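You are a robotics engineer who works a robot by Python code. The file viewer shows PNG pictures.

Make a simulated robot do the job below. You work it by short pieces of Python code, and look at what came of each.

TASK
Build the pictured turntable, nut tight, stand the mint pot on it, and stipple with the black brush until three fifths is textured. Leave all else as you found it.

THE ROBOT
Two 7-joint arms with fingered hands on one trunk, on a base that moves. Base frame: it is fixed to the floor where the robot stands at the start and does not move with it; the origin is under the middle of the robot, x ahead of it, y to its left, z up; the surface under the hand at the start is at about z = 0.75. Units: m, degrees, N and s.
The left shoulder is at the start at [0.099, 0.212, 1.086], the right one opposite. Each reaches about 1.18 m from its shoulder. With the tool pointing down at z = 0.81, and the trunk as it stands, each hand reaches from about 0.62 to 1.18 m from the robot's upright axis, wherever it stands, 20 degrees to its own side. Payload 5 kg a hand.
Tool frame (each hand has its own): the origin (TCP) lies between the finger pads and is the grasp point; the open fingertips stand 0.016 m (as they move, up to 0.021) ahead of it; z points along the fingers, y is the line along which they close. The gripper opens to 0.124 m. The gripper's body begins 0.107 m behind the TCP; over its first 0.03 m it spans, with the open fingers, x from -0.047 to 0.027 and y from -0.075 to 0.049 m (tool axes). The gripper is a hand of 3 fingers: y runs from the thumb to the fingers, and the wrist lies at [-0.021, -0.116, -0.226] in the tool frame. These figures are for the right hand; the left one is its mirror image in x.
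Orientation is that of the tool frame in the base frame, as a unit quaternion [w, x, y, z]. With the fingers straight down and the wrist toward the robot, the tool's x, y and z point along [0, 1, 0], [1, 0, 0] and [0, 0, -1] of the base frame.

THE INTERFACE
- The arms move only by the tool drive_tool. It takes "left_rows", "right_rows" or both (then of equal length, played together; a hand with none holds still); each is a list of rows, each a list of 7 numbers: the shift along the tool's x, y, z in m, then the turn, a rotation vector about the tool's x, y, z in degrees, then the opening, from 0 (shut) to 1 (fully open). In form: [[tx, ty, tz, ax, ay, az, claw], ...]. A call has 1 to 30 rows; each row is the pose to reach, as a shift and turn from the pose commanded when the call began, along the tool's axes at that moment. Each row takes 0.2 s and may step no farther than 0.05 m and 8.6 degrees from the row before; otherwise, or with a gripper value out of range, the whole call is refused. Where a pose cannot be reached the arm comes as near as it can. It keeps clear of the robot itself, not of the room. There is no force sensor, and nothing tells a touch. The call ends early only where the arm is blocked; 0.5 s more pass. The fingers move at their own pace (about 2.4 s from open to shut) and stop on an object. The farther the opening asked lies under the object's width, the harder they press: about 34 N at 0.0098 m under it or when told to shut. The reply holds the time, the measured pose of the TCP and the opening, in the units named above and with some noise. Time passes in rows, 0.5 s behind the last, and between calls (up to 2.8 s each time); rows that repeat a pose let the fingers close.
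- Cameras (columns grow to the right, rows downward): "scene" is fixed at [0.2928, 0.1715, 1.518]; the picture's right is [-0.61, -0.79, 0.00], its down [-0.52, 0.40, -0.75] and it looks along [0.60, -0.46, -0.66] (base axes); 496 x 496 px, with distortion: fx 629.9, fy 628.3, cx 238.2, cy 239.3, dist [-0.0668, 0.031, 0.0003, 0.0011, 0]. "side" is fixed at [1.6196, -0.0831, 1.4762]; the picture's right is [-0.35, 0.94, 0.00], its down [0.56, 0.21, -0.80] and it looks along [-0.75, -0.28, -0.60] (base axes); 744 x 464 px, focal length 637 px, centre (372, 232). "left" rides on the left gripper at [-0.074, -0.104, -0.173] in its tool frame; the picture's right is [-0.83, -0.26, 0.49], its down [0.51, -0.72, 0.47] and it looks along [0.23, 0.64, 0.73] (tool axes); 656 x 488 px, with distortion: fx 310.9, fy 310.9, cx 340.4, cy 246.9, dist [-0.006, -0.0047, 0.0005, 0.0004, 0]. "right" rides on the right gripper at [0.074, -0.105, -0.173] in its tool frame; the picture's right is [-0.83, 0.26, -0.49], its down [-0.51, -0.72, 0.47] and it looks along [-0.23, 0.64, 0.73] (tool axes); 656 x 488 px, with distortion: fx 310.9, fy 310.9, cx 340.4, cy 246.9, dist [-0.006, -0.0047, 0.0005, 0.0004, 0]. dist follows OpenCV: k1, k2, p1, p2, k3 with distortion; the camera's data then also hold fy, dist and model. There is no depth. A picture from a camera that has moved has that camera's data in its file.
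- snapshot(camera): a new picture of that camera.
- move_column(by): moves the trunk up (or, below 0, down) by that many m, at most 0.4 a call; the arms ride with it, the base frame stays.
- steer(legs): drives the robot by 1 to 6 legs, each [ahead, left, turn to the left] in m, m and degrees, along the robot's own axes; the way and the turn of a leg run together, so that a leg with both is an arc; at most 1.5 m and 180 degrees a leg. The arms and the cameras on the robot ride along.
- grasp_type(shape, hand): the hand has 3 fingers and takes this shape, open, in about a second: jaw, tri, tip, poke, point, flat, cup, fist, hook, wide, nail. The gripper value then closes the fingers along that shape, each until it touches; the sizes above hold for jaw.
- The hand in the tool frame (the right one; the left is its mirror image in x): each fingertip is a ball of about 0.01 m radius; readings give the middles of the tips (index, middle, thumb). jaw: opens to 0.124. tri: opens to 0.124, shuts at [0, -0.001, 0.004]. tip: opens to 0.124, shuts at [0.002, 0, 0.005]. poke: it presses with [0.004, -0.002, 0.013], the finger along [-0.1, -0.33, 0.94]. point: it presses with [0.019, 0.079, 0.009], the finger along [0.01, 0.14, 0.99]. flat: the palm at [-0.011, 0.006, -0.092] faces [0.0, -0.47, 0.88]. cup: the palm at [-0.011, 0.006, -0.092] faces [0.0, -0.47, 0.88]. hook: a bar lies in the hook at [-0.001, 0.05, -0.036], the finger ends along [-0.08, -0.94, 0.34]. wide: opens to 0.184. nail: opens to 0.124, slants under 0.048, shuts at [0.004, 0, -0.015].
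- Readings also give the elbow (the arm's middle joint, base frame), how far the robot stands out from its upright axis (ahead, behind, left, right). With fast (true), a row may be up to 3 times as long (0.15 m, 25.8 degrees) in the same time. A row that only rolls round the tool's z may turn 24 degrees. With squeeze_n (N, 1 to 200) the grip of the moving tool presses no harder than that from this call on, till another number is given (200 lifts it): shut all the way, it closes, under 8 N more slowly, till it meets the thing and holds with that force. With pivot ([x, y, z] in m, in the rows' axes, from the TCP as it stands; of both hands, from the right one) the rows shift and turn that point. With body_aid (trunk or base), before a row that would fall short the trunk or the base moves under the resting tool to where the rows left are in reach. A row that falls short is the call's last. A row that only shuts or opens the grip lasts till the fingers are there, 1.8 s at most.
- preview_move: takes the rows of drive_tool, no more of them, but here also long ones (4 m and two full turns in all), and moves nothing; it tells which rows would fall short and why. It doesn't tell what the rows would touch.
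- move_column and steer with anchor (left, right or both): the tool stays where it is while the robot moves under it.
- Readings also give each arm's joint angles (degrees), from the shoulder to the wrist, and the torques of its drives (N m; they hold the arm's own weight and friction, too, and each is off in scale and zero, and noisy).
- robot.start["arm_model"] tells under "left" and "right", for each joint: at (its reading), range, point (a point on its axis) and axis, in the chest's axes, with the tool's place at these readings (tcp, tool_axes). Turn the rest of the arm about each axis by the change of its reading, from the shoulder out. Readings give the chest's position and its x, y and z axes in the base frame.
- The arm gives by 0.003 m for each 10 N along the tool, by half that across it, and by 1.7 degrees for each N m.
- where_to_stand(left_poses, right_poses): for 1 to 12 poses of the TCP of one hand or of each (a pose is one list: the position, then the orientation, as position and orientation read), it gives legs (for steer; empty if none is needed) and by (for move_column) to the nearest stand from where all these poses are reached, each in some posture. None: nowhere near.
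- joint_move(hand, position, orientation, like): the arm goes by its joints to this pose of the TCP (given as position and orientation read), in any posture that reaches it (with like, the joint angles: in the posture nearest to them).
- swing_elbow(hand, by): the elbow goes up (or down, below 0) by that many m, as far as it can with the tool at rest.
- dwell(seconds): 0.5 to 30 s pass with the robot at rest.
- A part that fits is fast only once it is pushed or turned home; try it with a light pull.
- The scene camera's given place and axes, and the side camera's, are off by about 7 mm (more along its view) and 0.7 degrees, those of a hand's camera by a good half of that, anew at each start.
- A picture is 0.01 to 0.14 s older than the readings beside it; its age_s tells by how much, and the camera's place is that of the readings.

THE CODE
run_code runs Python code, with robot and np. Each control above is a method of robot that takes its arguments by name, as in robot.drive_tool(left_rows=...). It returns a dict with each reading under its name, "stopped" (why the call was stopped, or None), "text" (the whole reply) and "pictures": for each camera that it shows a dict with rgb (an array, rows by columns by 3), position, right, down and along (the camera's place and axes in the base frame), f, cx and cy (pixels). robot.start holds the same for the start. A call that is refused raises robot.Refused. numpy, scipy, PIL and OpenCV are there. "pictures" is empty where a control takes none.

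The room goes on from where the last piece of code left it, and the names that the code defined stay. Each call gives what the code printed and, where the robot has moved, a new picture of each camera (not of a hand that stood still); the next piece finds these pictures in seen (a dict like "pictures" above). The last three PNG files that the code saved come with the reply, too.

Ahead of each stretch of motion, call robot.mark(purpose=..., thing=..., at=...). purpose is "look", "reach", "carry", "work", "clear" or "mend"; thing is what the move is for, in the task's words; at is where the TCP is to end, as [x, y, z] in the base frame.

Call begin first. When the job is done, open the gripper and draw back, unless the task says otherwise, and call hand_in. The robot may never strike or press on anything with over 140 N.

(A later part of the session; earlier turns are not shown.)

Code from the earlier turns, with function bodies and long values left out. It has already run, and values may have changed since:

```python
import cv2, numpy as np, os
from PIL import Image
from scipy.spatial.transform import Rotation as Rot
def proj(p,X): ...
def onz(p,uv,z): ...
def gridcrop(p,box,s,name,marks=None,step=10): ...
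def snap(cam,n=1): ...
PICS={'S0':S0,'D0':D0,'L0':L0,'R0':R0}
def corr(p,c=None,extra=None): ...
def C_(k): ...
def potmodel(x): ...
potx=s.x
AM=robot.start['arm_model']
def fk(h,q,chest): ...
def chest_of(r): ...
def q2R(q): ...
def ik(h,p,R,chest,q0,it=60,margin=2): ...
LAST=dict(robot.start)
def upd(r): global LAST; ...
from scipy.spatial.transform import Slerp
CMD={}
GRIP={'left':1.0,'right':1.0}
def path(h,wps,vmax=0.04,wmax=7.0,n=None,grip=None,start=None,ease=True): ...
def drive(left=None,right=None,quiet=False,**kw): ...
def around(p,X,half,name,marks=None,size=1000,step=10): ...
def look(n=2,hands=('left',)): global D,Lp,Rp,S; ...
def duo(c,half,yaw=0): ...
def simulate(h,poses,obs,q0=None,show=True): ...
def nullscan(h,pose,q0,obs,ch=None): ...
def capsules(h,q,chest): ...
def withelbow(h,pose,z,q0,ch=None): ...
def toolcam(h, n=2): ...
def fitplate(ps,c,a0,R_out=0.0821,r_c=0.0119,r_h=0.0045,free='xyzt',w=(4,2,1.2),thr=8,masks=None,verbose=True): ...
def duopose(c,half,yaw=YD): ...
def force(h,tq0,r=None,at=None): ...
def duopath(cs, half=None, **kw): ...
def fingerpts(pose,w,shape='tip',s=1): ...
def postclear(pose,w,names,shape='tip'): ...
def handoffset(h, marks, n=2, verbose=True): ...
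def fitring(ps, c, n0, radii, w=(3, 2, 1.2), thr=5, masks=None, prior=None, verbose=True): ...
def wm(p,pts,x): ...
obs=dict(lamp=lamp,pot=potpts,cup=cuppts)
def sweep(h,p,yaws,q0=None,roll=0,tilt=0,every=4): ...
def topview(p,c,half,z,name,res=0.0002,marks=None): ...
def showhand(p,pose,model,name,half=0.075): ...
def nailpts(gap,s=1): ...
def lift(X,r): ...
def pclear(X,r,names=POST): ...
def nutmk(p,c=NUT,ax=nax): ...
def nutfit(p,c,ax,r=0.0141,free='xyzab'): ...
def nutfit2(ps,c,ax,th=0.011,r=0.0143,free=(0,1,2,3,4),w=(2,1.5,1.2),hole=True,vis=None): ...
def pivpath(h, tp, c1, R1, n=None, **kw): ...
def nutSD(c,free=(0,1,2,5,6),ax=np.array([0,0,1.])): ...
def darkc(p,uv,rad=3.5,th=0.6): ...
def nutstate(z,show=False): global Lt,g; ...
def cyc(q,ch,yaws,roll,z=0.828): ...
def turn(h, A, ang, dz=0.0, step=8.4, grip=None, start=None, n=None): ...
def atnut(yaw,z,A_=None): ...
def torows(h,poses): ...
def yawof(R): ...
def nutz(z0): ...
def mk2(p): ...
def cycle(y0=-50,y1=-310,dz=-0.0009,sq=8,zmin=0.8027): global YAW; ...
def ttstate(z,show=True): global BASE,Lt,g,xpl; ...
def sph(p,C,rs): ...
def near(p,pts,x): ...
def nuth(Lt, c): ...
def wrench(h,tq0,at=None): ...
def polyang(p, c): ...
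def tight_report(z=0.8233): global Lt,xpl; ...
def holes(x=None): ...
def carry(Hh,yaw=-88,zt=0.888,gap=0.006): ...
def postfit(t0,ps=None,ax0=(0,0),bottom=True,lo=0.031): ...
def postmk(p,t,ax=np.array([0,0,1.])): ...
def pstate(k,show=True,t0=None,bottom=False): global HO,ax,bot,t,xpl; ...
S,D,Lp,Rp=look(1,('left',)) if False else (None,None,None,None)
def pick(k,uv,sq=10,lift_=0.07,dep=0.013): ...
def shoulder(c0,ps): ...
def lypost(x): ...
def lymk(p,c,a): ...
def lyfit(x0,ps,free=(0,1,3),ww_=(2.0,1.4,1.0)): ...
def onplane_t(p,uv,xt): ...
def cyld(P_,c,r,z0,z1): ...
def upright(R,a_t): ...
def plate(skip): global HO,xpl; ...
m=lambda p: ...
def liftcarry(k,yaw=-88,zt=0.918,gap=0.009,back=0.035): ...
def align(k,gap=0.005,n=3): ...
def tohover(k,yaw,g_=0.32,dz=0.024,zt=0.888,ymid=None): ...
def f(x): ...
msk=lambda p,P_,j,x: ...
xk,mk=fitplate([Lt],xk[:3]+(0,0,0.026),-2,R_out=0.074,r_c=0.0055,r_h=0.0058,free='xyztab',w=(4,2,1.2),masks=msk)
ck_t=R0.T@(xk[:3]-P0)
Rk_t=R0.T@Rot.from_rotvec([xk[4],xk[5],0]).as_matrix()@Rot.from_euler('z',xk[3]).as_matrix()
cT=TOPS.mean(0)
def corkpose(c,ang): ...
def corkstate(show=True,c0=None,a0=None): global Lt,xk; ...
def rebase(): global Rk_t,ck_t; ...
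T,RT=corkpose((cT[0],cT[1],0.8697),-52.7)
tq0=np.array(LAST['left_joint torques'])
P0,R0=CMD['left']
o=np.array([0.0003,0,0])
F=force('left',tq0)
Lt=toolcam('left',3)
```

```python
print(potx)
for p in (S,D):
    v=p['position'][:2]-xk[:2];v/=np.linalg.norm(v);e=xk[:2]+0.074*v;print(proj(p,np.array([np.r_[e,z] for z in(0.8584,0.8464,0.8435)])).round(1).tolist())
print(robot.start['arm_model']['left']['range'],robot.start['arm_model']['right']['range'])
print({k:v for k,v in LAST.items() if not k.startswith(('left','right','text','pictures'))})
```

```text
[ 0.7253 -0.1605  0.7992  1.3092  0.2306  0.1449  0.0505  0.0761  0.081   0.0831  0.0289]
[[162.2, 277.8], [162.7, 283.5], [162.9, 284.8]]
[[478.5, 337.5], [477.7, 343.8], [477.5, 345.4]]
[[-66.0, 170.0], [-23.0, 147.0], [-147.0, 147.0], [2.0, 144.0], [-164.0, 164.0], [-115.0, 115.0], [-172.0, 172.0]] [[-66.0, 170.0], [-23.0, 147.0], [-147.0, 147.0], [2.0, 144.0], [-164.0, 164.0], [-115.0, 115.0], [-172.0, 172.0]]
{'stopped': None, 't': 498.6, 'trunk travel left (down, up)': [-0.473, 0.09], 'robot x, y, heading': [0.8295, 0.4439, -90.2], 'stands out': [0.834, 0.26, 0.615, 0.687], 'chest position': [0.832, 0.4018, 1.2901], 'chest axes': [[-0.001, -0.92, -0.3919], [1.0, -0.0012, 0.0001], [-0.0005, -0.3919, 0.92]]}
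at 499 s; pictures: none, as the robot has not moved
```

```python
S=corr(snap('scene',6));Lt=toolcam('left',3)
def potmk(p,x): b,r,a=potmodel(x);return proj(p,np.r_[b[::2],r[::2]])
gridcrop(S,(105,295,275,455),6,'a.png',potmk(S,potx),10)
gridcrop(S,(225,285,410,410),5.5,'b.png',None,10)
print([k for k in PICS])
```

```text
['S0', 'D0', 'L0', 'R0', 'L1', 'R1', 'S1', 'D1', 'L2', 'R2', 'L3', 'R3', 'L4', 'R4', 'S2', 'D2', 'L5', 'L6', 'L7', 'L8', 'nutS1', 'nutL1', 'nutS2', 'nutL2', 'nutD2', 'nutL3', 'nutD3', 'nutL4', 'nutD4', 'nutL5', 'nutD5', 'L9']
at 499 s; pictures: a.png, b.png
```

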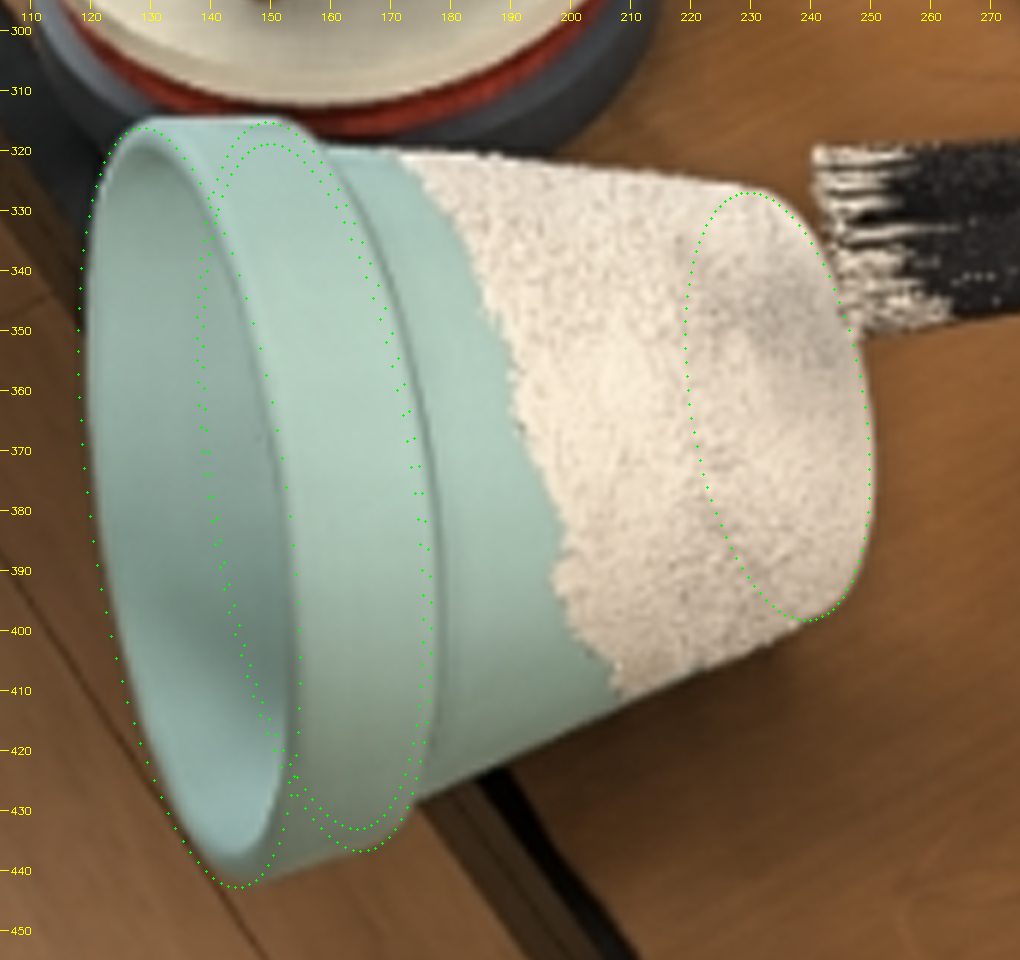

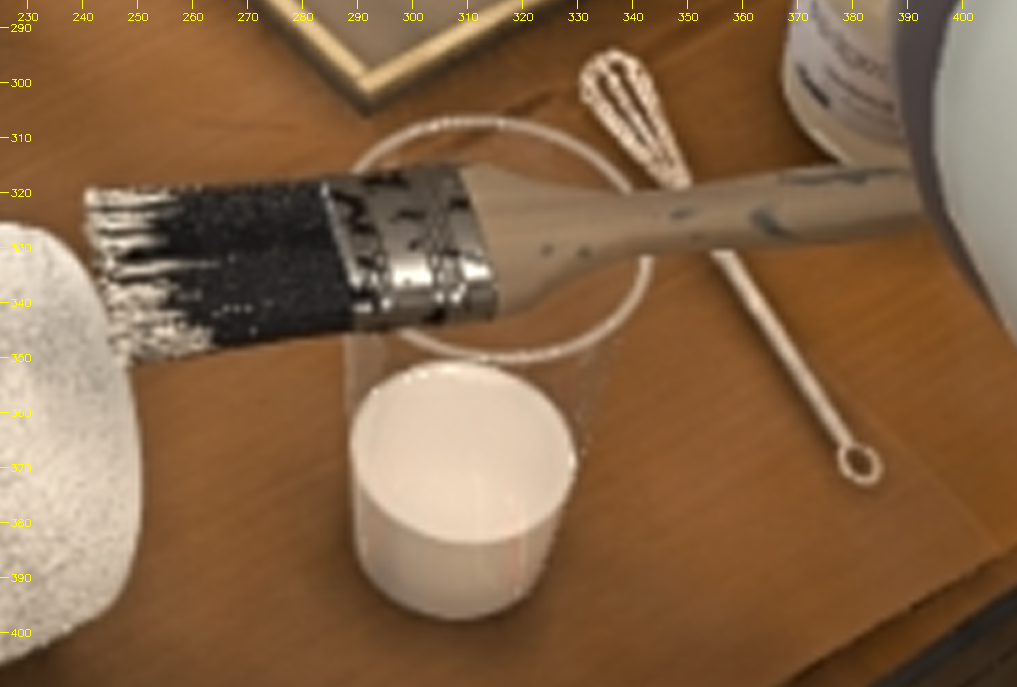

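```python
print('table edge',[onz(S,np.array(u,float),0.75).round(3).tolist() for u in((186,424),(211,455),(175,428),(198,455))])
def potframe(x):
    a=np.array([np.cos(x[4])*np.cos(x[3]),np.cos(x[4])*np.sin(x[3]),np.sin(x[4])]);u=np.cross(a,[0,0,1.]);u/=np.linalg.norm(u);return x[:3].copy(),np.c_[u,np.cross(a,u),a]
PH=0.145
def pothand(B,Rp_,s,beta=33,delta=0,r=0.0728,depth=0.033,back=0.0):
    u,v,a=Rp_.T;b=np.radians(beta)
    z=-a*np.cos(b)-s*u*np.sin(b);y=s*u*np.cos(b)-a*np.sin(b);R=np.c_[np.cross(y,z),y,z]
    R=Rot.from_rotvec(u*np.radians(-delta)).as_matrix()@R
    return B+a*(PH-depth+back)+s*u*r-R@[0,0,0.004],R
B0,Rp0=potframe(potx);print(Rp0.round(2))
def upframe(yaw): return Rot.from_euler('z',yaw,degrees=True).as_matrix()
B1=np.array([0.9429,-0.1758,0.8584])
def potway(yawf,n=24):
    Rf=upframe(yawf);sl=Slerp([0,1],Rot.from_matrix([Rp0,Rf]))
    W=[(B0,0),(B0+(0.006,0.022,0.012),0.08),(np.array([0.765,-0.095,0.84]),0.5),(np.array([0.83,-0.11,0.878]),0.92),(np.array([0.90,-0.155,0.882]),1),(B1+(0,0,0.012),1),(B1,1)]
    return path('left',[(b,sl(f).as_matrix()) for b,f in W[1:]],start=(B0,Rp0),vmax=0.02,wmax=5)
for delta in (0,10,20):
  for yawf in (-15,0,15):
    way=potway(yawf);print('delta',delta,'yaw',yawf,len(way))
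    for h,s in(('left',1),('right',-1)):
        pre=pothand(B0,Rp0,s,delta=delta,back=0.07);P0,R0=CMD[h]
        mid=(np.array([0.98,-0.05,0.93]),None) if h=='left' else (np.array([0.62,-0.10,1.05]),None)
        q=simulate(h,path(h,[mid,pre,pothand(B0,Rp0,s,delta=delta)]),{},show=(yawf==-15))
        simulate(h,[pothand(B,R,s,delta=delta) for B,R,_ in way],dict(cup=obs['cup']),q0=q)
```

```text
table edge [[0.71, -0.066, 0.75], [0.65, -0.066, 0.75], [0.714, -0.05, 0.75], [0.661, -0.052, 0.75]]
[[ 0.97  0.06  0.25]
 [-0.26  0.22  0.94]
 [ 0.   -0.97  0.23]]
delta 0 yaw -15 24
left q [ 25.  39. -61. 125. -54. -57. 169.] err 0.0428 elbow [1.32 0.35 0.89] xmax 1.49 {}
left q [ 99.  53. -79. 113.  79. -96. 134.] err 0.0333 elbow [1.41 0.08 1.21] xmax 1.41 {'cup': 0.133}
right q [ -3.  26. -34. 129. -69. -63. 169.] err 0.0891 elbow [0.43 0.55 0.87] xmax 0.43 {}
right q [  31.  -21.  -18.  122.  -28. -113.  107.] err 0.1475 elbow [0.8  0.29 0.85] xmax 0.80 {'cup': 0.047}
delta 0 yaw 0 24
left q [  79.   50.  -56.  117.   72. -109.  148.] err 0.0358 elbow [1.39 0.1  1.12] xmax 1.39 {'cup': 0.131}
right q [  35.  -21.  -15.  118.  -26. -113.   91.] err 0.1424 elbow [0.8  0.26 0.86] xmax 0.80 {'cup': 0.028}
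delta 0 yaw 15 25
left q [  78.   50.  -55.  121.   73. -110.  166.] err 0.0440 elbow [1.39 0.1  1.11] xmax 1.39 {'cup': 0.131}
right q [  40.  -21.  -12.  113.  -25. -113.   76.] err 0.1360 elbow [0.8  0.22 0.87] xmax 0.80 {'cup': 0.018}
delta 10 yaw -15 24
left q [ -2.  12. -26. 119. -76. -18. 165.] err 0.0403 elbow [1.13 0.56 0.84] xmax 1.49 {}
left q [ 98.  58. -81. 120.  72. -87. 137.] err 0.0387 elbow [1.43 0.1  1.21] xmax 1.43 {'cup': 0.131}
right q [-19. -11.  -7. 125. -93. -18. 170.] err 0.0821 elbow [0.71 0.67 0.91] xmax 0.72 {}
right q [  31.  -21.  -21.  124.  -32. -113.  106.] err 0.1046 elbow [0.8  0.29 0.85] xmax 0.80 {'cup': 0.057}
delta 10 yaw 0 24
left q [  77.   53.  -56.  124.   64. -103.  150.] err 0.0423 elbow [1.41 0.12 1.12] xmax 1.41 {'cup': 0.127}
right q [  35.  -21.  -16.  121.  -28. -113.   91.] err 0.0986 elbow [0.8  0.26 0.86] xmax 0.80 {'cup': 0.044}
delta 10 yaw 15 25
left q [  36.  -21.    7.  130.  -34. -113.   77.] err 0.1000 elbow [0.88 0.25 0.85] xmax 1.25 {'cup': 0.13}
right q [  39.  -21.  -13.  117.  -24. -113.   77.] err 0.0940 elbow [0.8  0.23 0.87] xmax 0.80 {'cup': 0.027}
delta 20 yaw -15 24
left q [ -9. -21.  -1. 113. -66.  24. 138.] err 0.0378 elbow [0.87 0.59 0.88] xmax 1.49 {}
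left q [103.  62. -89. 125.  63. -77. 142.] err 0.0420 elbow [1.45 0.13 1.24] xmax 1.45 {'cup': 0.133}
right q [-19.  12. -17. 124. -87. -41. 170.] err 0.1690 elbow [0.53 0.68 0.91] xmax 0.55 {}
right q [  31.  -21.  -24.  125.  -37. -113.  106.] err 0.1273 elbow [0.81 0.29 0.85] xmax 0.81 {'cup': 0.067}
delta 20 yaw 0 24
left q [ 77.  57. -59. 130.  55. -96. 154.] err 0.0464 elbow [1.43 0.14 1.13] xmax 1.43 {'cup': 0.127}
right q [  35.  -21.  -18.  124.  -30. -113.   91.] err 0.1267 elbow [0.8  0.26 0.86] xmax 0.80 {'cup': 0.04}
delta 20 yaw 15 25
left q [  36.  -21.    5.  134.  -33. -113.   78.] err 0.0560 elbow [0.88 0.25 0.85] xmax 1.22 {'cup': 0.132}
right q [  38.  -21.  -14.  121.  -23. -113.   77.] err 0.1268 elbow [0.8  0.23 0.86] xmax 0.80 {'cup': 0.017}
at 499 s; pictures: none, as the robot has not moved
```

```python
LO,HI=np.array(AM['left']['range']).T
def margin(q): return np.minimum(q-LO,HI-q).min()
rng=np.random.default_rng(0)
def sols(h,pose,ch,n=40):
    out=[]
    for i in range(n):
        q0=np.r_[rng.uniform(0,110),rng.uniform(10,100),rng.uniform(-100,10),rng.uniform(60,130),rng.uniform(-150,150),rng.uniform(-100,100),rng.uniform(-160,160)]
        q,e=ik(h,*pose,ch,q0,60)
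        if e<5e-4: out.append(q)
    return out
def follow(h,poses,ch,q):
    m=999;Q=[]
    for p,R in poses:
        q,e=ik(h,p,R,ch,q,30);Q.append(q)
        if e>1e-3: return -1,Q
        m=min(m,margin(q))
    return m,Q
ch0=chest_of(LAST)
import time;t0=time.time()
for dy,dz in ((0,0),(0.12,0),(0.0,0.09)):
  ch=(ch0[0]+(0,dy,dz),ch0[1])
  for delta in (0,15):
    way=potway(0)[::2]
    for h,s in(('left',1),('right',-1)):
        poses=[pothand(B0,Rp0,s,delta=delta,back=0.07),pothand(B0,Rp0,s,delta=delta)]+[pothand(B,R,s,delta=delta) for B,R,_ in way]
        res=sorted([(*follow(h,poses,ch,q),) for q in sols(h,poses[0],ch,25)],key=lambda a:-a[0])
        if res:
            m,Q=res[0];print(dy,dz,delta,h,'n',sum(r[0]>0 for r in res),len(res),'m %.0f'%m,Q[0].round(),fk(h,Q[0],ch)[2][3].round(2),Q[-1].round(),fk(h,Q[-1],ch)[2][3].round(2))
        else: print(dy,dz,delta,h,'none')
print(time.time()-t0)
```

```text
0 0 0 left n 0 24 m -1 [  53.   47. -100.  131.  125.   82.    5.] [1.37 0.21 0.97] [ 60.  45. -90. 142. 160.  91.  -7.] [1.35 0.16 0.99]
0 0 0 right n 0 17 m -1 [ 10.  41. -60. 133. 110.  87.  -3.] [0.33 0.45 0.9 ] [ 23.  42. -59. 142. 140.  97. -17.] [0.32 0.36 0.9 ]
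0 0 15 left n 0 25 m -1 [-19. -17.  -4. 122. -73.  20. 146.] [0.9  0.66 0.92] [  5.  21. -37. 142. -32. -64. 129.] [1.19 0.5  0.84]
0 0 15 right n 0 19 m -1 [ 19.  42. -72. 124.  97.  95.   8.] [0.32 0.4  0.91] [ 32.  46. -71. 142. 136. 100. -11.] [0.3  0.31 0.93]
0.12 0 0 left n 7 24 m 2 [ 12.  26. -36. 123. -42. -39. 146.] [1.23 0.56 0.84] [  84.   41.  -54.   98.   66. -110.  136.] [1.33 0.16 1.11]
0.12 0 0 right n 4 19 m 2 [ 15.  34. -48. 127. -60. -77. 170.] [0.38 0.54 0.87] [  89.   20.  -63.   91.   65. -111.  151.] [0.48 0.08 1.11]
0.12 0 15 left n 5 24 m 2 [ -0.   1. -14. 115. -81.  -2. 166.] [1.04 0.66 0.83] [  71.   39.  -41.  109.   49. -108.  134.] [1.33 0.2  1.04]
0.12 0 15 right n 0 19 m -1 [  41.   42.  -81.  118.  -67.  -97. -170.] [0.32 0.39 0.92] [ 151.   19. -145.  120.   79.  -45. -170.] [0.48 0.12 1.54]
0.0 0.09 0 left n 1 21 m 2 [ -3.  26. -37. 119. -72. -33. 170.] [1.23 0.55 0.96] [  65.   46.  -48.  115.   60. -109.  143.] [1.37 0.13 1.13]
0.0 0.09 0 right n 0 12 m -1 [  30.   43.  -84.  121.  -64.  -99. -166.] [0.32 0.34 1.  ] [  63.   51.  -99.  142.  -12. -105. -170.] [0.27 0.17 1.12]
0.0 0.09 15 left n 0 25 m -1 [-15. -21.   3. 109. -61.  30. 132.] [0.87 0.63 1.  ] [  26.  -21.   -3.  134.  -27. -113.   74.] [0.87 0.32 0.93]
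0.0 0.09 15 right n 0 18 m -1 [ 33.  41. -90. 111. 104. 105.  20.] [0.34 0.32 0.99] [ 44.  50. -78. 142. 156. 100.  -5.] [0.28 0.26 1.06]
18.15961766242981
at 499 s; pictures: none, as the robot has not moved
```

```python
def pothand(B,Rp_,s,beta=10,delta=0,r=0.0705,depth=0.039,back=0.0):
    u,v,a=Rp_.T;b=np.radians(beta)
    z=-a*np.cos(b)-s*u*np.sin(b);y=-(s*u*np.cos(b)-a*np.sin(b));R=np.c_[np.cross(y,z),y,z]
    R=Rot.from_rotvec(u*np.radians(-delta)).as_matrix()@R
    return B+a*(PH-depth+back)+s*u*r-R@[0,0,0.004],R
print(pothand(B0,Rp0,1,delta=0)[1][:,2],pothand(B0,Rp0,1,delta=15)[1][:,2])
for dy,dz in ((0,0),(0.1,0),(0.2,0),(0.1,0.09)):
  ch=(ch0[0]+(0,dy,dz),ch0[1])
  for delta in (-15,0,15):
    way=potway(0)[::2]
    for h,s in(('left',1),('right',-1)):
        poses=[pothand(B0,Rp0,s,delta=delta,back=0.07),pothand(B0,Rp0,s,delta=delta)]+[pothand(B,R,s,delta=delta) for B,R,_ in way]
        res=sorted([(*follow(h,poses,ch,q),) for q in sols(h,poses[0],ch,16)],key=lambda a:-a[0])
        if res:
            m,Q=res[0];print(dy,dz,delta,h,'n',sum(r[0]>0 for r in res),len(res),'m %.0f'%m,Q[0].round(),fk(h,Q[0],ch)[2][3].round(2),Q[-1].round(),fk(h,Q[-1],ch)[2][3].round(2))
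        else: print(dy,dz,delta,h,'none')
```

```text
[-0.4157 -0.8812 -0.2251] [-0.4223 -0.9059  0.0307]
0 0 -15 left n 12 13 m 7 [  23.   51.  -44.  134. -130.   23.   94.] [1.4  0.36 0.96] [ 63.  43. -32.  99. -77.  91. 137.] [1.36 0.13 1.03]
0 0 -15 right none
0 0 0 left n 9 13 m 4 [  25.   54.  -53.  131. -146.    3.   96.] [1.42 0.35 0.98] [ 61.  50. -34. 108. -80.  79. 130.] [1.4  0.16 1.05]
0 0 0 right n 0 14 m -1 [ 46.  66. -94. 138. -72. -51.  25.] [0.2  0.3  1.07] [ 63.  74. -92. 142. -36. -32.  24.] [0.17 0.28 1.15]
0 0 15 left n 13 15 m 2 [  21.   52.  -53.  125. -162.  -12.   97.] [1.4  0.37 0.97] [ 57.  56. -33. 116. -86.  66. 123.] [1.43 0.2  1.06]
0 0 15 right n 0 14 m -1 [  60.   61. -115.  131.   94.   66. -154.] [0.22 0.24 1.07] [  75.   70. -114.  142.  120.   47. -151.] [0.18 0.24 1.15]
0.1 0 -15 left n 13 13 m 20 [  46.   53.  -59.  124. -121.   17.   97.] [1.41 0.35 1.  ] [ 81.  42. -52.  80. -69.  86. 127.] [1.34 0.15 1.1 ]
0.1 0 -15 right n 8 15 m 8 [  74.   66. -104.  136.  -43.  -43.   30.] [0.2  0.31 1.13] [ 117.   29. -111.   80.  148.  -51.  -60.] [0.42 0.05 1.3 ]
0.1 0 0 left n 13 14 m 16 [ 31.  48. -47. 122. -94.  11.  49.] [1.38 0.41 0.95] [ 69.  40. -33.  90. -84.  86. 124.] [1.33 0.19 1.04]
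0.1 0 0 right n 10 13 m 6 [  66.   63. -103.  132.  -63.  -50.   30.] [0.21 0.32 1.1 ] [ 119.   33. -112.   91.  137.  -37.  -60.] [0.39 0.06 1.31]
0.1 0 15 left n 10 13 m 14 [  56.   55.  -83.  117. -120.  -22.   70.] [1.41 0.31 1.03] [ 60.  39. -24. 100. -93.  81. 117.] [1.33 0.23 1.  ]
0.1 0 15 right n 12 16 m 6 [  60.   60. -101.  126.  -80.  -55.   30.] [0.22 0.33 1.06] [ 123.   35. -116.  101.  122.  -23.  -55.] [0.37 0.08 1.34]
0.2 0 -15 left n 15 15 m 32 [  74.   52.  -84.  112. -100.    5.   88.] [1.4  0.33 1.08] [102.  35. -84.  55. -48.  82. 111.] [1.29 0.18 1.21]
0.2 0 -15 right n 15 15 m 18 [ 37.  55. -50. 126.  -6. -26. -15.] [0.24 0.49 1.  ] [ 99.  19. -77.  56. 121. -74. -56.] [0.49 0.13 1.18]
0.2 0 0 left n 12 15 m 30 [ 45.  46. -54. 111. -71.  12.  34.] [1.37 0.43 0.96] [ 90.  39. -61.  70. -69.  77. 112.] [1.32 0.22 1.14]
0.2 0 0 right n 12 14 m 18 [ 36.  55. -55. 123. -46. -25.   9.] [0.25 0.5  0.99] [109.  26. -96.  70. 131. -52. -63.] [0.44 0.14 1.25]
0.2 0 15 left n 13 15 m 27 [ 50.  47. -66. 106.  19.  16. -66.] [1.37 0.41 0.98] [109.  48. -96.  81. 131. -49. -83.] [1.38 0.24 1.25]
0.2 0 15 right n 13 16 m 17 [ 41.  55. -67. 118. -79. -34.  29.] [0.25 0.48 1.  ] [ 116.   30. -107.   82.  130.  -34.  -68.] [0.41 0.15 1.29]
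0.1 0.09 -15 left n 9 10 m 27 [  55.   52.  -78.  115. -136.    3.  110.] [1.4  0.31 1.1 ] [ 92.  45. -81.  76. -54.  71. 114.] [1.36 0.14 1.24]
0.1 0.09 -15 right n 6 15 m 16 [ 36.  60. -68. 125. -48. -30.  22.] [0.22 0.41 1.11] [ 106.   28. -104.   76.  139.  -51.  -61.] [0.43 0.05 1.31]
0.1 0.09 0 left n 10 16 m 24 [  56.   52.  -85.  111. -118.  -14.   80.] [1.4  0.31 1.1 ] [ 67.  42. -42.  87. -82.  77. 116.] [1.35 0.21 1.12]
0.1 0.09 0 right n 5 15 m 14 [ 10.  47. -40. 121. -75. -17.  22.] [0.29 0.53 1.03] [100.  34. -94.  87. 117. -43. -55.] [0.38 0.08 1.28]
0.1 0.09 15 left n 11 12 m 21 [  51.   49.  -84.  105. -133.  -28.   80.] [1.38 0.32 1.07] [ 57.  42. -31.  96. -92.  72. 111.] [1.35 0.25 1.08]
0.1 0.09 15 right n 9 12 m 13 [ 36.  55. -77. 114. -95. -46.  38.] [0.25 0.41 1.08] [ 113.   35. -114.   97.  116.  -21.  -57.] [0.38 0.07 1.36]
at 499 s; pictures: none, as the robot has not moved
```

```python
box=np.array([(x,y,z) for x in np.linspace(0.5,1.2,8) for y in (0.7,0.8,0.9,1.0) for z in (0.0,)])
ims=[]
for k in PICS:
    p=C_(k);d=(box-p['position'])@p['along'];uv=proj(p,box);H_,W_=p['rgb'].shape[:2]
    ang=d/np.linalg.norm(box-p['position'],axis=1)
    ok=(ang>0.55)&(uv[:,0]>0)&(uv[:,0]<W_)&(uv[:,1]>0)&(uv[:,1]<H_)
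    print(k,p['position'].round(2),p['along'].round(2),ok.sum())
    if ok.sum()>3:
        im=np.ascontiguousarray(p['rgb']).copy()
        for u in uv[ok]: cv2.circle(im,tuple(int(v) for v in u),2,(0,255,0),-1)
        ims.append(cv2.resize(im,(656,488)))
if ims: Image.fromarray(np.hstack(ims[:3])).save('a.png')
```

```text
S0 [0.29 0.17 1.52] [ 0.59 -0.46 -0.66] 0
D0 [ 1.62 -0.09  1.48] [-0.75 -0.29 -0.6 ] 0
L0 [0.62 0.06 1.12] [ 0.64  0.24 -0.73] 21
R0 [ 0.51 -0.24  1.11] [ 0.64 -0.23 -0.73] 1
L1 [0.62 0.06 1.32] [ 0.64  0.24 -0.73] 21
R1 [ 0.52 -0.24  1.31] [ 0.64 -0.23 -0.73] 1
S1 [0.29 0.17 1.52] [ 0.59 -0.46 -0.66] 0
D1 [ 1.62 -0.09  1.48] [-0.75 -0.29 -0.6 ] 0
L2 [0.95 0.09 1.32] [ 0.68 -0.12 -0.73] 0
R2 [ 0.7  -0.12  1.31] [ 0.43 -0.53 -0.73] 0
L3 [ 1.04 -0.19  1.32] [ 0.24 -0.64 -0.73] 0
R3 [ 0.74 -0.08  1.31] [-0.24 -0.64 -0.73] 0
L4 [ 0.81 -0.34  0.99] [ 0.24 -0.64 -0.73] 0
R4 [0.53 0.03 1.11] [-0.39 -0.56 -0.73] 0
S2 [0.29 0.17 1.52] [ 0.59 -0.46 -0.66] 0
D2 [ 1.62 -0.09  1.48] [-0.75 -0.29 -0.6 ] 0
L5 [ 1.06 -0.15  0.98] [-0.11 -0.68 -0.73] 0
L6 [1.22 0.01 0.98] [ 0.   -0.69 -0.73] 0
L7 [ 1.12 -0.16  0.97] [ 0.64 -0.25 -0.73] 0
L8 [ 1.15 -0.36  0.99] [ 0.67 -0.12 -0.73] 0
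nutS1 [0.28 0.17 1.53] [ 0.59 -0.45 -0.67] 0
nutL1 [ 0.84 -0.17  0.98] [ 0.61 -0.34 -0.72] 0
nutS2 [0.28 0.17 1.53] [ 0.59 -0.45 -0.67] 0
nutL2 [ 0.95 -0.32  0.97] [ 0.22  0.66 -0.72] 32
nutD2 [ 1.62 -0.09  1.47] [-0.75 -0.29 -0.6 ] 0
nutL3 [ 0.95 -0.32  0.97] [ 0.22  0.66 -0.72] 32
nutD3 [ 1.62 -0.09  1.47] [-0.75 -0.29 -0.6 ] 0
nutL4 [ 0.95 -0.32  0.97] [ 0.22  0.66 -0.71] 32
nutD4 [ 1.62 -0.09  1.47] [-0.75 -0.29 -0.6 ] 0
nutL5 [ 0.95 -0.32  0.97] [ 0.22  0.66 -0.72] 32
nutD5 [ 1.62 -0.09  1.47] [-0.75 -0.29 -0.6 ] 0
L9 [ 1.17 -0.11  1.01] [ 0.18 -0.66 -0.73] 0
at 499 s; pictures: a.png
```

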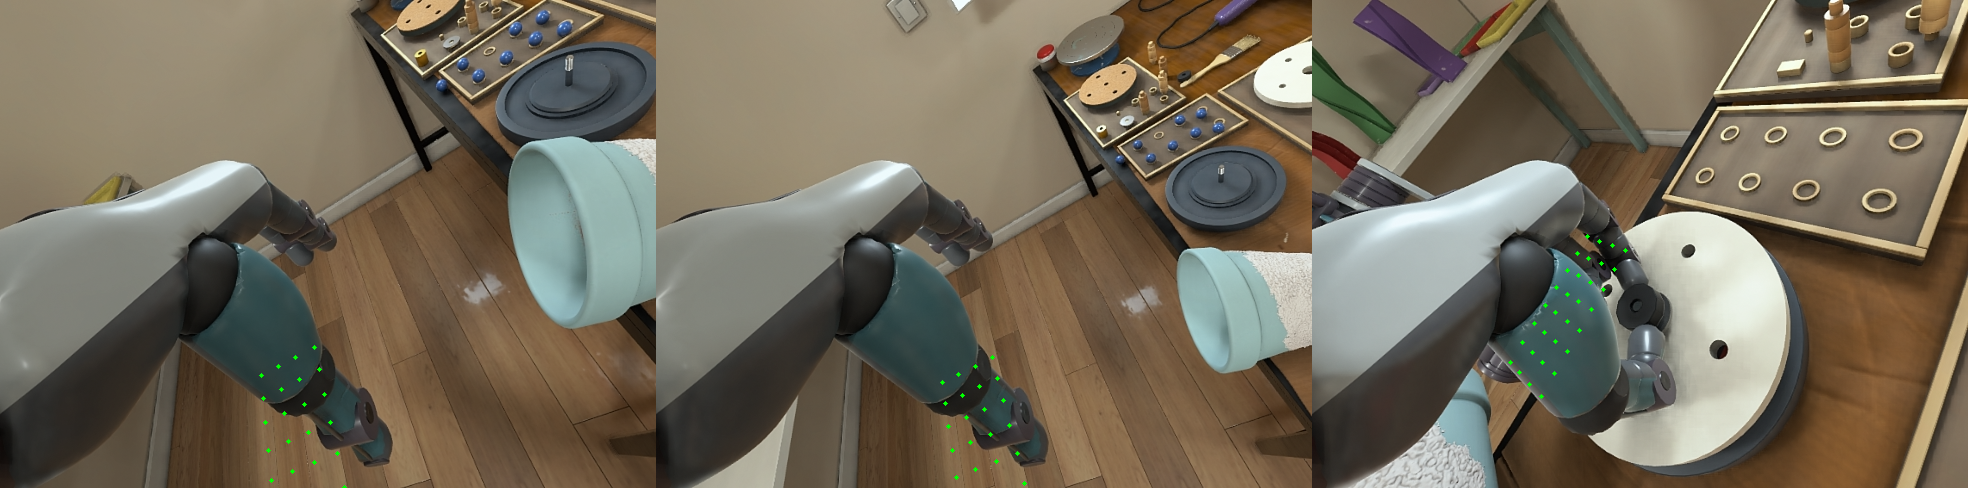

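```python
p=C_('nutL2')
print('legs',[onz(p,np.array(u,float),0.0).round(2).tolist() for u in((330,150),(270,146),(350,143))])
for z in (0.6,0.7,0.75): print(z,[onz(p,np.array(u,float),z).round(2).tolist() for u in((238,15),(150,95),(75,180))])
p1=C_('L1');print([onz(p1,np.array(u,float),0.0).round(2).tolist() for u in((172,370),(172,480),(330,225))])
print([onz(p1,np.array(u,float),0.72).round(2).tolist() for u in((135,400),(130,480))])
gridcrop(p,(0,0,400,260),2.5,'a.png',None,50)
```

```text
legs [[1.78, 1.0, 0.0], [1.8, 1.6, 0.0], [1.83, 0.88, 0.0]]
0.6 [[2.29, 1.7, 0.6], [1.69, 2.25, 0.6], [0.95, 2.4, 0.6]]
0.7 [[1.93, 1.16, 0.7], [1.5, 1.57, 0.7], [0.95, 1.67, 0.7]]
0.75 [[1.75, 0.89, 0.75], [1.4, 1.22, 0.75], [0.95, 1.31, 0.75]]
[[1.63, 1.88, 0.0], [1.01, 1.8, 0.0], [1.99, 0.51, 0.0]]
[[1.05, 1.05, 0.72], [0.84, 1.02, 0.72]]
at 499 s; pictures: a.png
```

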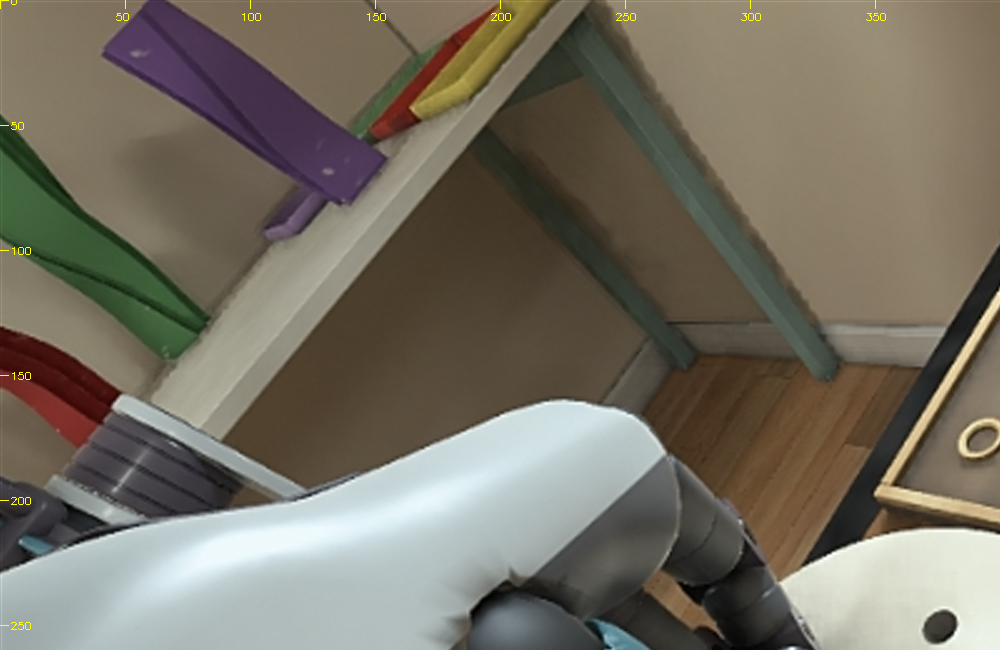

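```python
def shifted(h,dy,dz=0):
    P0,R0=CMD[h];return (P0+(0,dy,dz)+((0,0,0.055) if h=='left' else 0),R0)
def trial(dy,dz,delta,yawf,ez=(None,None),verbose=True,beta=10):
    ch=(ch0[0]+(0,dy,dz),ch0[1]);way=potway(yawf);out={}
    for (h,s),e_ in zip((('left',1),('right',-1)),ez):
        st=shifted(h,dy,dz);q,_=ik(h,*st,ch,LAST[h+'_joint angles'],100)
        pre=pothand(B0,Rp0,s,beta,delta,back=0.085);app=[(p,R) for p,R,_ in path(h,[pre],start=st)]
        m0,Q0=follow(h,app,ch,q);q=Q0[-1]
        if e_: q=withelbow(h,pre,e_,q,ch)
        poses=[pre,pothand(B0,Rp0,s,beta,delta,back=0.04),pothand(B0,Rp0,s,beta,delta)]+[pothand(B,R,s,beta,delta) for B,R,_ in way]
        m,Q=follow(h,poses,ch,q);Q=np.array(Q);out[h]=Q
        if verbose: print(dy,dz,delta,yawf,h,'m0 %.0f m %.0f'%(m0,m),'maxstep %.0f'%np.abs(np.diff(Q[2:],axis=0)).max() if len(Q)>3 else '','min|q6| %.0f'%np.abs(Q[:,5]).min(),Q[min(2,len(Q)-1)].round(),fk(h,Q[0],ch)[2][3].round(2),Q[-1].round(),fk(h,Q[-1],ch)[2][3].round(2))
    return out,ch
for dz in (0,0.08):
  for delta in (-15,0,12):
    trial(0.15,dz,delta,0)
```

```text
0.15 0 -15 0 left m0 14 m 2 maxstep 25 min|q6| 1 [ 81.  48. -94. 109.  11.  -1. -20.] [1.42 0.3  1.09] [ 131.   30. -145.   68.    2.   65.   87.] [1.27 0.12 1.38]
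0.15 0 -15 0 right m0 9 m 2 maxstep 49 min|q6| 5 [  80.   62. -101.  122.  -39.  -33.   36.] [0.21 0.34 1.13] [ 114.   24. -108.   69.  149.  -57.  -63.] [0.45 0.08 1.28]
0.15 0 0 0 left m0 13 m 2 maxstep 15 min|q6| 1 [ 56.  46. -68. 107. -33.   6.  -0.] [1.41 0.38 1.01] [ 135.   36. -145.   81.   -0.   49.   77.] [1.31 0.15 1.41]
0.15 0 0 0 right m0 9 m 4 maxstep 65 min|q6| 5 [  80.   59. -108.  120.  -60.  -44.   41.] [0.22 0.33 1.12] [ 116.   29. -109.   81.  139.  -43.  -64.] [0.41 0.1  1.29]
0.15 0 12 0 left m0 12 m 21 maxstep 31 min|q6| 8 [ 31.  30. -34. 103. -67.  26.   7.] [1.31 0.51 0.89] [ 71.  41. -37.  89. -86.  77. 114.] [1.34 0.24 1.05]
0.15 0 12 0 right m0 9 m 2 maxstep 43 min|q6| 3 [  80.   56. -114.  116.  -72.  -54.   42.] [0.23 0.31 1.1 ] [ 134.   23. -138.   90.    2.   23.   78.] [0.46 0.1  1.42]
0.15 0.08 -15 0 left m0 16 m 2 maxstep 15 min|q6| 0 [ 71.  45. -88. 100.  -4.   4. -12.] [1.4  0.32 1.12] [ 123.   29. -145.   64.    4.   63.   82.] [1.25 0.1  1.41]
0.15 0.08 -15 0 right m0 14 m 2 maxstep 51 min|q6| 1 [  73.   57. -101.  114.  -52.  -33.   45.] [0.22 0.34 1.17] [ 120.   16. -134.   65.   -1.   51.   95.] [0.51 0.07 1.39]
0.15 0.08 0 0 left m0 15 m 2 maxstep 11 min|q6| 1 [ 43.  38. -55.  98. -47.  16.   3.] [1.36 0.43 1.02] [ 128.   34. -145.   77.    2.   47.   71.] [1.29 0.13 1.44]
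0.15 0.08 0 0 right m0 13 m 2 maxstep 21 min|q6| 1 [  74.   54. -109.  110.  -69.  -46.   49.] [0.24 0.32 1.16] [ 126.   18. -139.   78.    6.   34.   80.] [0.5  0.08 1.44]
0.15 0.08 12 0 left m0 14 m 27 maxstep 17 min|q6| 22 [ 25.  20. -24.  93. -69.  38.  -3.] [1.23 0.56 0.92] [ 63.  36. -31.  86. -92.  77. 109.] [1.31 0.25 1.08]
0.15 0.08 12 0 right m0 13 m 2 maxstep 9 min|q6| 1 [  75.   50. -115.  105.  -78.  -57.   49.] [0.26 0.3  1.14] [ 130.   18. -143.   86.   22.   22.   58.] [0.49 0.08 1.47]
at 499 s; pictures: none, as the robot has not moved
```

```python
def scan(dy,dz,delta,yawf,beta=10,dx=0,heights=(0.82,0.86,0.9,0.95,1.0)):
    ch=(ch0[0]+(dx,dy,dz),ch0[1]);way=potway(yawf)
    for h,s in (('left',1),('right',-1)):
        st=shifted(h,dy,dz);st=(st[0]+(dx,0,0),st[1]);q,_=ik(h,*st,ch,LAST[h+'_joint angles'],100)
        pre=pothand(B0,Rp0,s,beta,delta,back=0.085);m0,Q0=follow(h,[(p,R) for p,R,_ in path(h,[pre],start=st)],ch,q)
        poses=[pre,pothand(B0,Rp0,s,beta,delta,back=0.04),pothand(B0,Rp0,s,beta,delta)]+[pothand(B,R,s,beta,delta) for B,R,_ in way]
        for e_ in heights:
            q=withelbow(h,pre,e_+dz,Q0[-1],ch);m,Q=follow(h,poses,ch,q);Q=np.array(Q)
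            if m>5 and np.abs(Q[:,5]).min()>12: print(dx,dy,dz,delta,yawf,h,'m %.0f'%m,'step %.0f'%np.abs(np.diff(Q[2:],axis=0)).max(),'|q6| %.0f'%np.abs(Q[:,5]).min(),Q[2].round(),fk(h,Q[0],ch)[2][3].round(2),Q[-1].round(),fk(h,Q[-1],ch)[2][3].round(2),'app elbow %.2f'%fk(h,Q0[-1],ch)[2][3][2])
for dz in (0,0.08):
  for delta in (0,12):
    scan(0.15,dz,delta,0)
```

```text
0 0.15 0 0 0 left m 8 step 10 |q6| 51 [  24.   13.  -14.  107. -102.   51.   37.] [1.17 0.56 0.82] [  66.   19.   -9.   81. -107.  106.  117.] [1.2  0.2  0.97] app elbow 1.01
0 0.15 0 0 0 left m 18 step 12 |q6| 35 [ 29.  25. -26. 107. -94.  37.  40.] [1.27 0.53 0.86] [ 69.  29. -22.  81. -95.  96. 119.] [1.26 0.2  1.01] app elbow 1.01
0 0.15 0 0 0 left m 23 step 15 |q6| 24 [ 34.  32. -35. 107. -88.  28.  40.] [1.33 0.49 0.9 ] [ 72.  34. -32.  81. -88.  90. 119.] [1.29 0.21 1.04] app elbow 1.01
0 0.15 0 0 0 left m 23 step 22 |q6| 13 [ 41.  39. -46. 107. -80.  19.  38.] [1.38 0.44 0.95] [ 76.  39. -42.  81. -80.  83. 119.] [1.32 0.21 1.07] app elbow 1.01
0 0.15 0 0 0 right m 12 step 9 |q6| 20 [  11.   27.  -15.  120.   45.  -20. -103.] [0.43 0.67 0.86] [ 69.   8. -22.  81.  67. -95. -52.] [0.57 0.17 0.97] app elbow 1.12
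0 0.15 0 0 0 right m 12 step 7 |q6| 13 [ 16.  39. -26. 120.   8. -13. -58.] [0.34 0.62 0.9 ] [ 79.  22. -46.  81.  87. -77. -48.] [0.47 0.15 1.05] app elbow 1.12
0 0.15 0 0 0 right m 12 step 11 |q6| 15 [ 24.  48. -38. 120. -31. -15. -11.] [0.27 0.56 0.95] [ 94.  30. -74.  81. 107. -60. -50.] [0.41 0.12 1.15] app elbow 1.12
0 0.15 0 0 0 right m 12 step 13 |q6| 21 [ 34.  54. -52. 120. -49. -21.  12.] [0.23 0.49 1.  ] [103.  31. -87.  81. 118. -53. -54.] [0.4  0.11 1.21] app elbow 1.12
0 0.15 0 12 0 left m 17 step 12 |q6| 44 [ 22.  13. -14. 103. -88.  46.  14.] [1.17 0.58 0.82] [  61.   23.  -10.   89. -106.   97.  112.] [1.22 0.23 0.96] app elbow 0.89
0 0.15 0 12 0 left m 21 step 17 |q6| 24 [ 27.  25. -27. 103. -75.  33.  11.] [1.27 0.54 0.86] [ 66.  35. -26.  89. -94.  84. 114.] [1.3  0.24 1.01] app elbow 0.89
0 0.15 0 12 0 right m 11 step 17 |q6| 14 [ 21.  46. -39. 116. -81. -14.  25.] [0.27 0.55 0.95] [102.  35. -88.  90. 107. -44. -52.] [0.38 0.13 1.21] app elbow 1.10
0 0.15 0 12 0 right m 11 step 14 |q6| 26 [ 37.  54. -60. 116. -79. -29.  32.] [0.24 0.47 1.  ] [108.  34. -96.  90. 114. -39. -55.] [0.38 0.12 1.24] app elbow 1.10
0 0.15 0.08 0 0 left m 15 step 11 |q6| 47 [ 23.  13. -15.  98. -94.  48.  24.] [1.17 0.57 0.9 ] [  62.   21.  -13.   77. -106.  100.  111.] [1.21 0.22 1.03] app elbow 1.02
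0 0.15 0.08 0 0 left m 28 step 14 |q6| 30 [ 29.  25. -30.  98. -82.  34.  23.] [1.27 0.53 0.94] [ 67.  32. -31.  77. -91.  87. 113.] [1.28 0.22 1.08] app elbow 1.02
0 0.15 0.08 0 0 right m 19 step 20 |q6| 13 [ 25.  46. -44. 110. -68. -13.  24.] [0.27 0.53 1.03] [ 106.   29. -103.   78.  131.  -43.  -65.] [0.42 0.1  1.3 ] app elbow 1.16
0 0.15 0.08 12 0 left m 25 step 13 |q6| 39 [ 22.  12. -15.  93. -79.  46.   0.] [1.16 0.58 0.9 ] [  58.   26.  -16.   86. -104.   89.  107.] [1.24 0.26 1.02] app elbow 0.92
at 499 s; pictures: none, as the robot has not moved
```

```python
dy=0.15;ch=(ch0[0]+(0,dy,0),ch0[1])
for yawf in (-12,0,12):
  way=potway(yawf)
  for h,s in (('left',1),('right',-1)):
    st=shifted(h,dy);q0_,_=ik(h,*st,ch,LAST[h+'_joint angles'],100)
    for beta in (4,10,18):
      for delta in ((10,16,22) if h=='left' else (-20,-10,0,10)):
        pre=pothand(B0,Rp0,s,beta,delta,back=0.085);m0,Q0=follow(h,[(p,R) for p,R,_ in path(h,[pre],start=st)],ch,q0_)
        poses=[pre,pothand(B0,Rp0,s,beta,delta,back=0.04),pothand(B0,Rp0,s,beta,delta)]+[pothand(B,R,s,beta,delta) for B,R,_ in way]
        m,Q=follow(h,poses,ch,Q0[-1]);Q=np.array(Q)
        if m>5 and m0>3 and np.abs(Q[:,5]).min()>12: print(yawf,h,beta,delta,'m0 %.0f m %.0f'%(m0,m),'step %.0f'%np.abs(np.diff(Q[2:],axis=0)).max(),'|q6| %.0f'%np.abs(Q[:,5]).min(),'app step %.0f'%np.abs(np.diff(np.array(Q0),axis=0)).max(),Q[2].round(),fk(h,Q[0],ch)[2][3].round(2),Q[-1].round(),fk(h,Q[-1],ch)[2][3].round(2))
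```

```text
-12 left 10 16 m0 12 m 23 step 16 |q6| 23 app step 19 [ 26.  23. -25. 102. -71.  35.   2.] [1.25 0.55 0.85] [ 73.  37. -36.  82. -83.  84. 100.] [1.32 0.21 1.05]
-12 left 18 10 m0 13 m 28 step 10 |q6| 14 app step 7 [ 39.  36. -43. 100. -52.  30.   0.] [1.36 0.46 0.92] [100.  46. -84.  74. -42.  67.  86.] [1.37 0.19 1.2 ]
-12 left 18 16 m0 12 m 27 step 11 |q6| 25 app step 10 [ 31.  28. -30.  98. -61.  40.  -3.] [1.29 0.51 0.87] [ 81.  44. -54.  78. -62.  74.  91.] [1.36 0.21 1.11]
-12 left 18 22 m0 12 m 27 step 11 |q6| 36 app step 17 [ 27.  20. -20.  96. -66.  49.  -8.] [1.23 0.54 0.84] [ 71.  40. -37.  82. -74.  78.  90.] [1.33 0.23 1.05]
-12 right 4 -20 m0 9 m 9 step 19 |q6| 19 app step 8 [  85.   60. -105.  124.  -24.  -39.   29.] [0.22 0.32 1.14] [ 116.   26. -110.   74.  143.  -52.  -46.] [0.44 0.09 1.29]
-12 right 4 -10 m0 8 m 10 step 22 |q6| 16 app step 8 [  84.   58. -108.  124.  -39.  -46.   33.] [0.23 0.31 1.13] [ 119.   28. -113.   82.  136.  -42.  -45.] [0.43 0.1  1.32]
-12 right 4 0 m0 8 m 7 step 29 |q6| 12 app step 9 [  83.   56. -113.  121.  -52.  -53.   36.] [0.24 0.3  1.11] [ 124.   29. -118.   89.  128.  -32.  -41.] [0.42 0.1  1.35]
0 left 10 16 m0 12 m 20 step 19 |q6| 21 app step 19 [ 26.  23. -25. 102. -71.  35.   2.] [1.25 0.55 0.85] [ 64.  36. -26.  92. -94.  81. 113.] [1.31 0.25 1.01]
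0 left 18 16 m0 12 m 24 step 14 |q6| 18 app step 10 [ 31.  28. -30.  98. -61.  40.  -3.] [1.29 0.51 0.87] [ 76.  49. -51.  89. -68.  62. 103.] [1.39 0.25 1.1 ]
0 left 18 22 m0 12 m 24 step 12 |q6| 31 app step 17 [ 27.  20. -20.  96. -66.  49.  -8.] [1.23 0.54 0.84] [ 63.  42. -30.  92. -82.  70. 103.] [1.35 0.27 1.02]
0 right 4 -20 m0 9 m 6 step 27 |q6| 14 app step 8 [  85.   60. -105.  124.  -24.  -39.   29.] [0.22 0.32 1.14] [ 116.   20. -112.   63.  150.  -64.  -60.] [0.49 0.07 1.29]
12 left 10 16 m0 12 m 17 step 20 |q6| 19 app step 19 [ 26.  23. -25. 102. -71.  35.   2.] [1.25 0.55 0.85] [  56.   30.  -15.  100. -109.   83.  124.] [1.28 0.27 0.95]
12 left 18 22 m0 12 m 20 step 14 |q6| 26 app step 17 [ 27.  20. -20.  96. -66.  49.  -8.] [1.23 0.54 0.84] [ 55.  39. -21. 101. -97.  68. 117.] [1.33 0.3  0.97]
at 499 s; pictures: none, as the robot has not moved
```

```python
P0,R0=CMD['left'];P1_=P0+(0,0,0.004)
robot.mark(purpose="clear",thing="cork plate",at=[float(P0[0]),float(P0[1]),0.90])
drive(left=[(P1_,R0,0.755),(P1_,R0,0.93)]+path('left',[(np.r_[P0[:2],0.90],R0)],vmax=0.02,start=(P1_,R0),grip=0.93))
look(3,());xk,mk=fitplate([S,D],xk[:3],np.degrees(xk[3]),R_out=0.074,r_c=0.0055,r_h=0.0058,free='xyztab',w=(3,2,1.2))
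around(D,xk[:3]-(0,0,0.03),0.12,'a.png',proj(D,mk))
```

```text
left: cmd [ 0.9419 -0.1785  0.9   ] meas-cmd mm [-0.6 -0.7  0.3] rot [-0.1 -0.1  0.1] w 0.1711 elbow [1.35 0.16 0.99]
plate [ 0.9423 -0.1762  0.8586] ang [-54.01  -0.07   0.17] 353 med 0.18
a.png org (398, 248) s 6.0
at 501 s; pictures: scene, left, side, a.png
```

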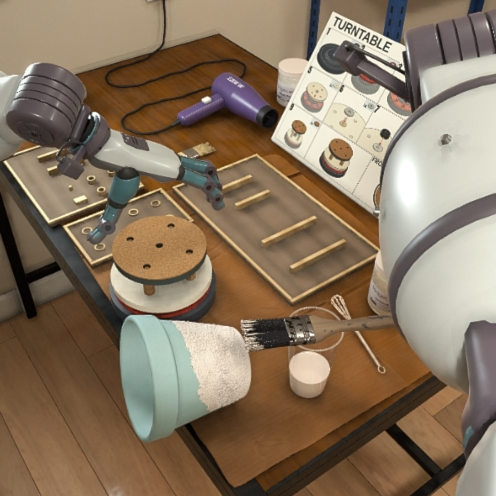

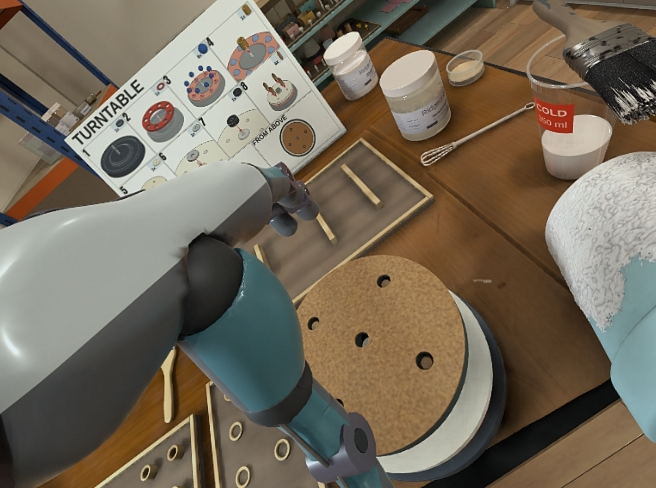

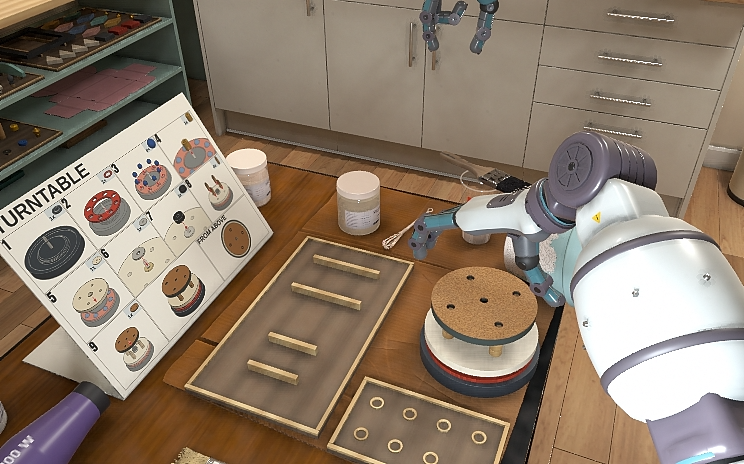

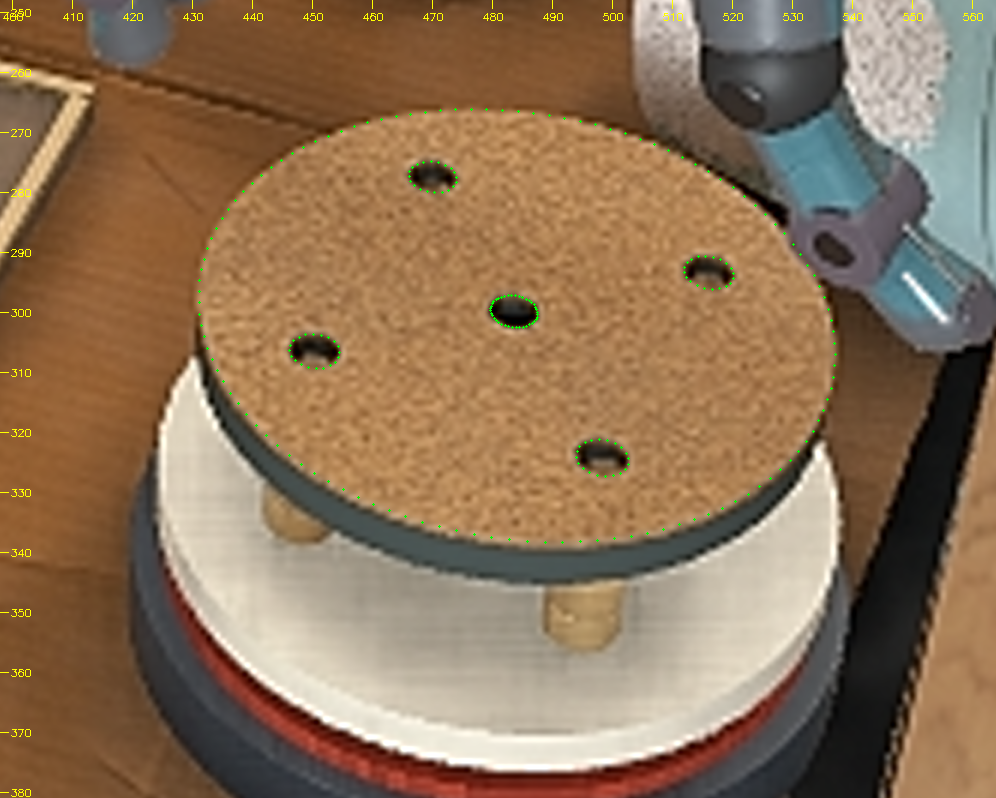

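```python
def reinit(b0):
    # commanded poses after a move of the base: carried along with it, blended with the readings
    b1=np.array(LAST['robot x, y, heading'],float);Rz=Rot.from_euler('z',b1[2]-b0[2],degrees=True).as_matrix()
    for h in CMD:
        P0,R0=CMD[h];p=np.r_[b1[:2],0]+Rz@(P0-np.r_[b0[:2],0]);m=np.array(LAST[h+'_position']);print(h,'meas-carried mm',((m-p)*1e3).round(1),np.degrees(Rot.from_matrix(q2R(LAST[h+'_orientation'])@(Rz@R0).T).as_rotvec()).round(2))
        CMD[h]=(p,Rz@R0)
b0=np.array(LAST['robot x, y, heading'],float)
robot.mark(purpose="reach",thing="mint pot",at=[0.82,-0.079,0.823])
r=upd(robot.steer(legs=[[-0.15,0,0]]));print(r['stopped'],LAST['robot x, y, heading'],LAST['chest position']);reinit(b0)
for h in ('left','right'): upd(robot.grasp_type(shape='tri',hand=h));GRIP[h]=1.0
look(4,('left','right'))
gridcrop(D,(430,140,630,330),5,'a.png',potmk(D,potx),10)
```

```text
None [0.8295, 0.5996, -90.0] [0.832, 0.5536, 1.2906]
left meas-carried mm [-3.3 -4.4  0. ] [-0.   -0.26 -0.08]
right meas-carried mm [-3.5 -2.  -1.2] [ 0.01 -0.11 -0.2 ]
at 507 s; pictures: scene, right, left, side, a.png
```

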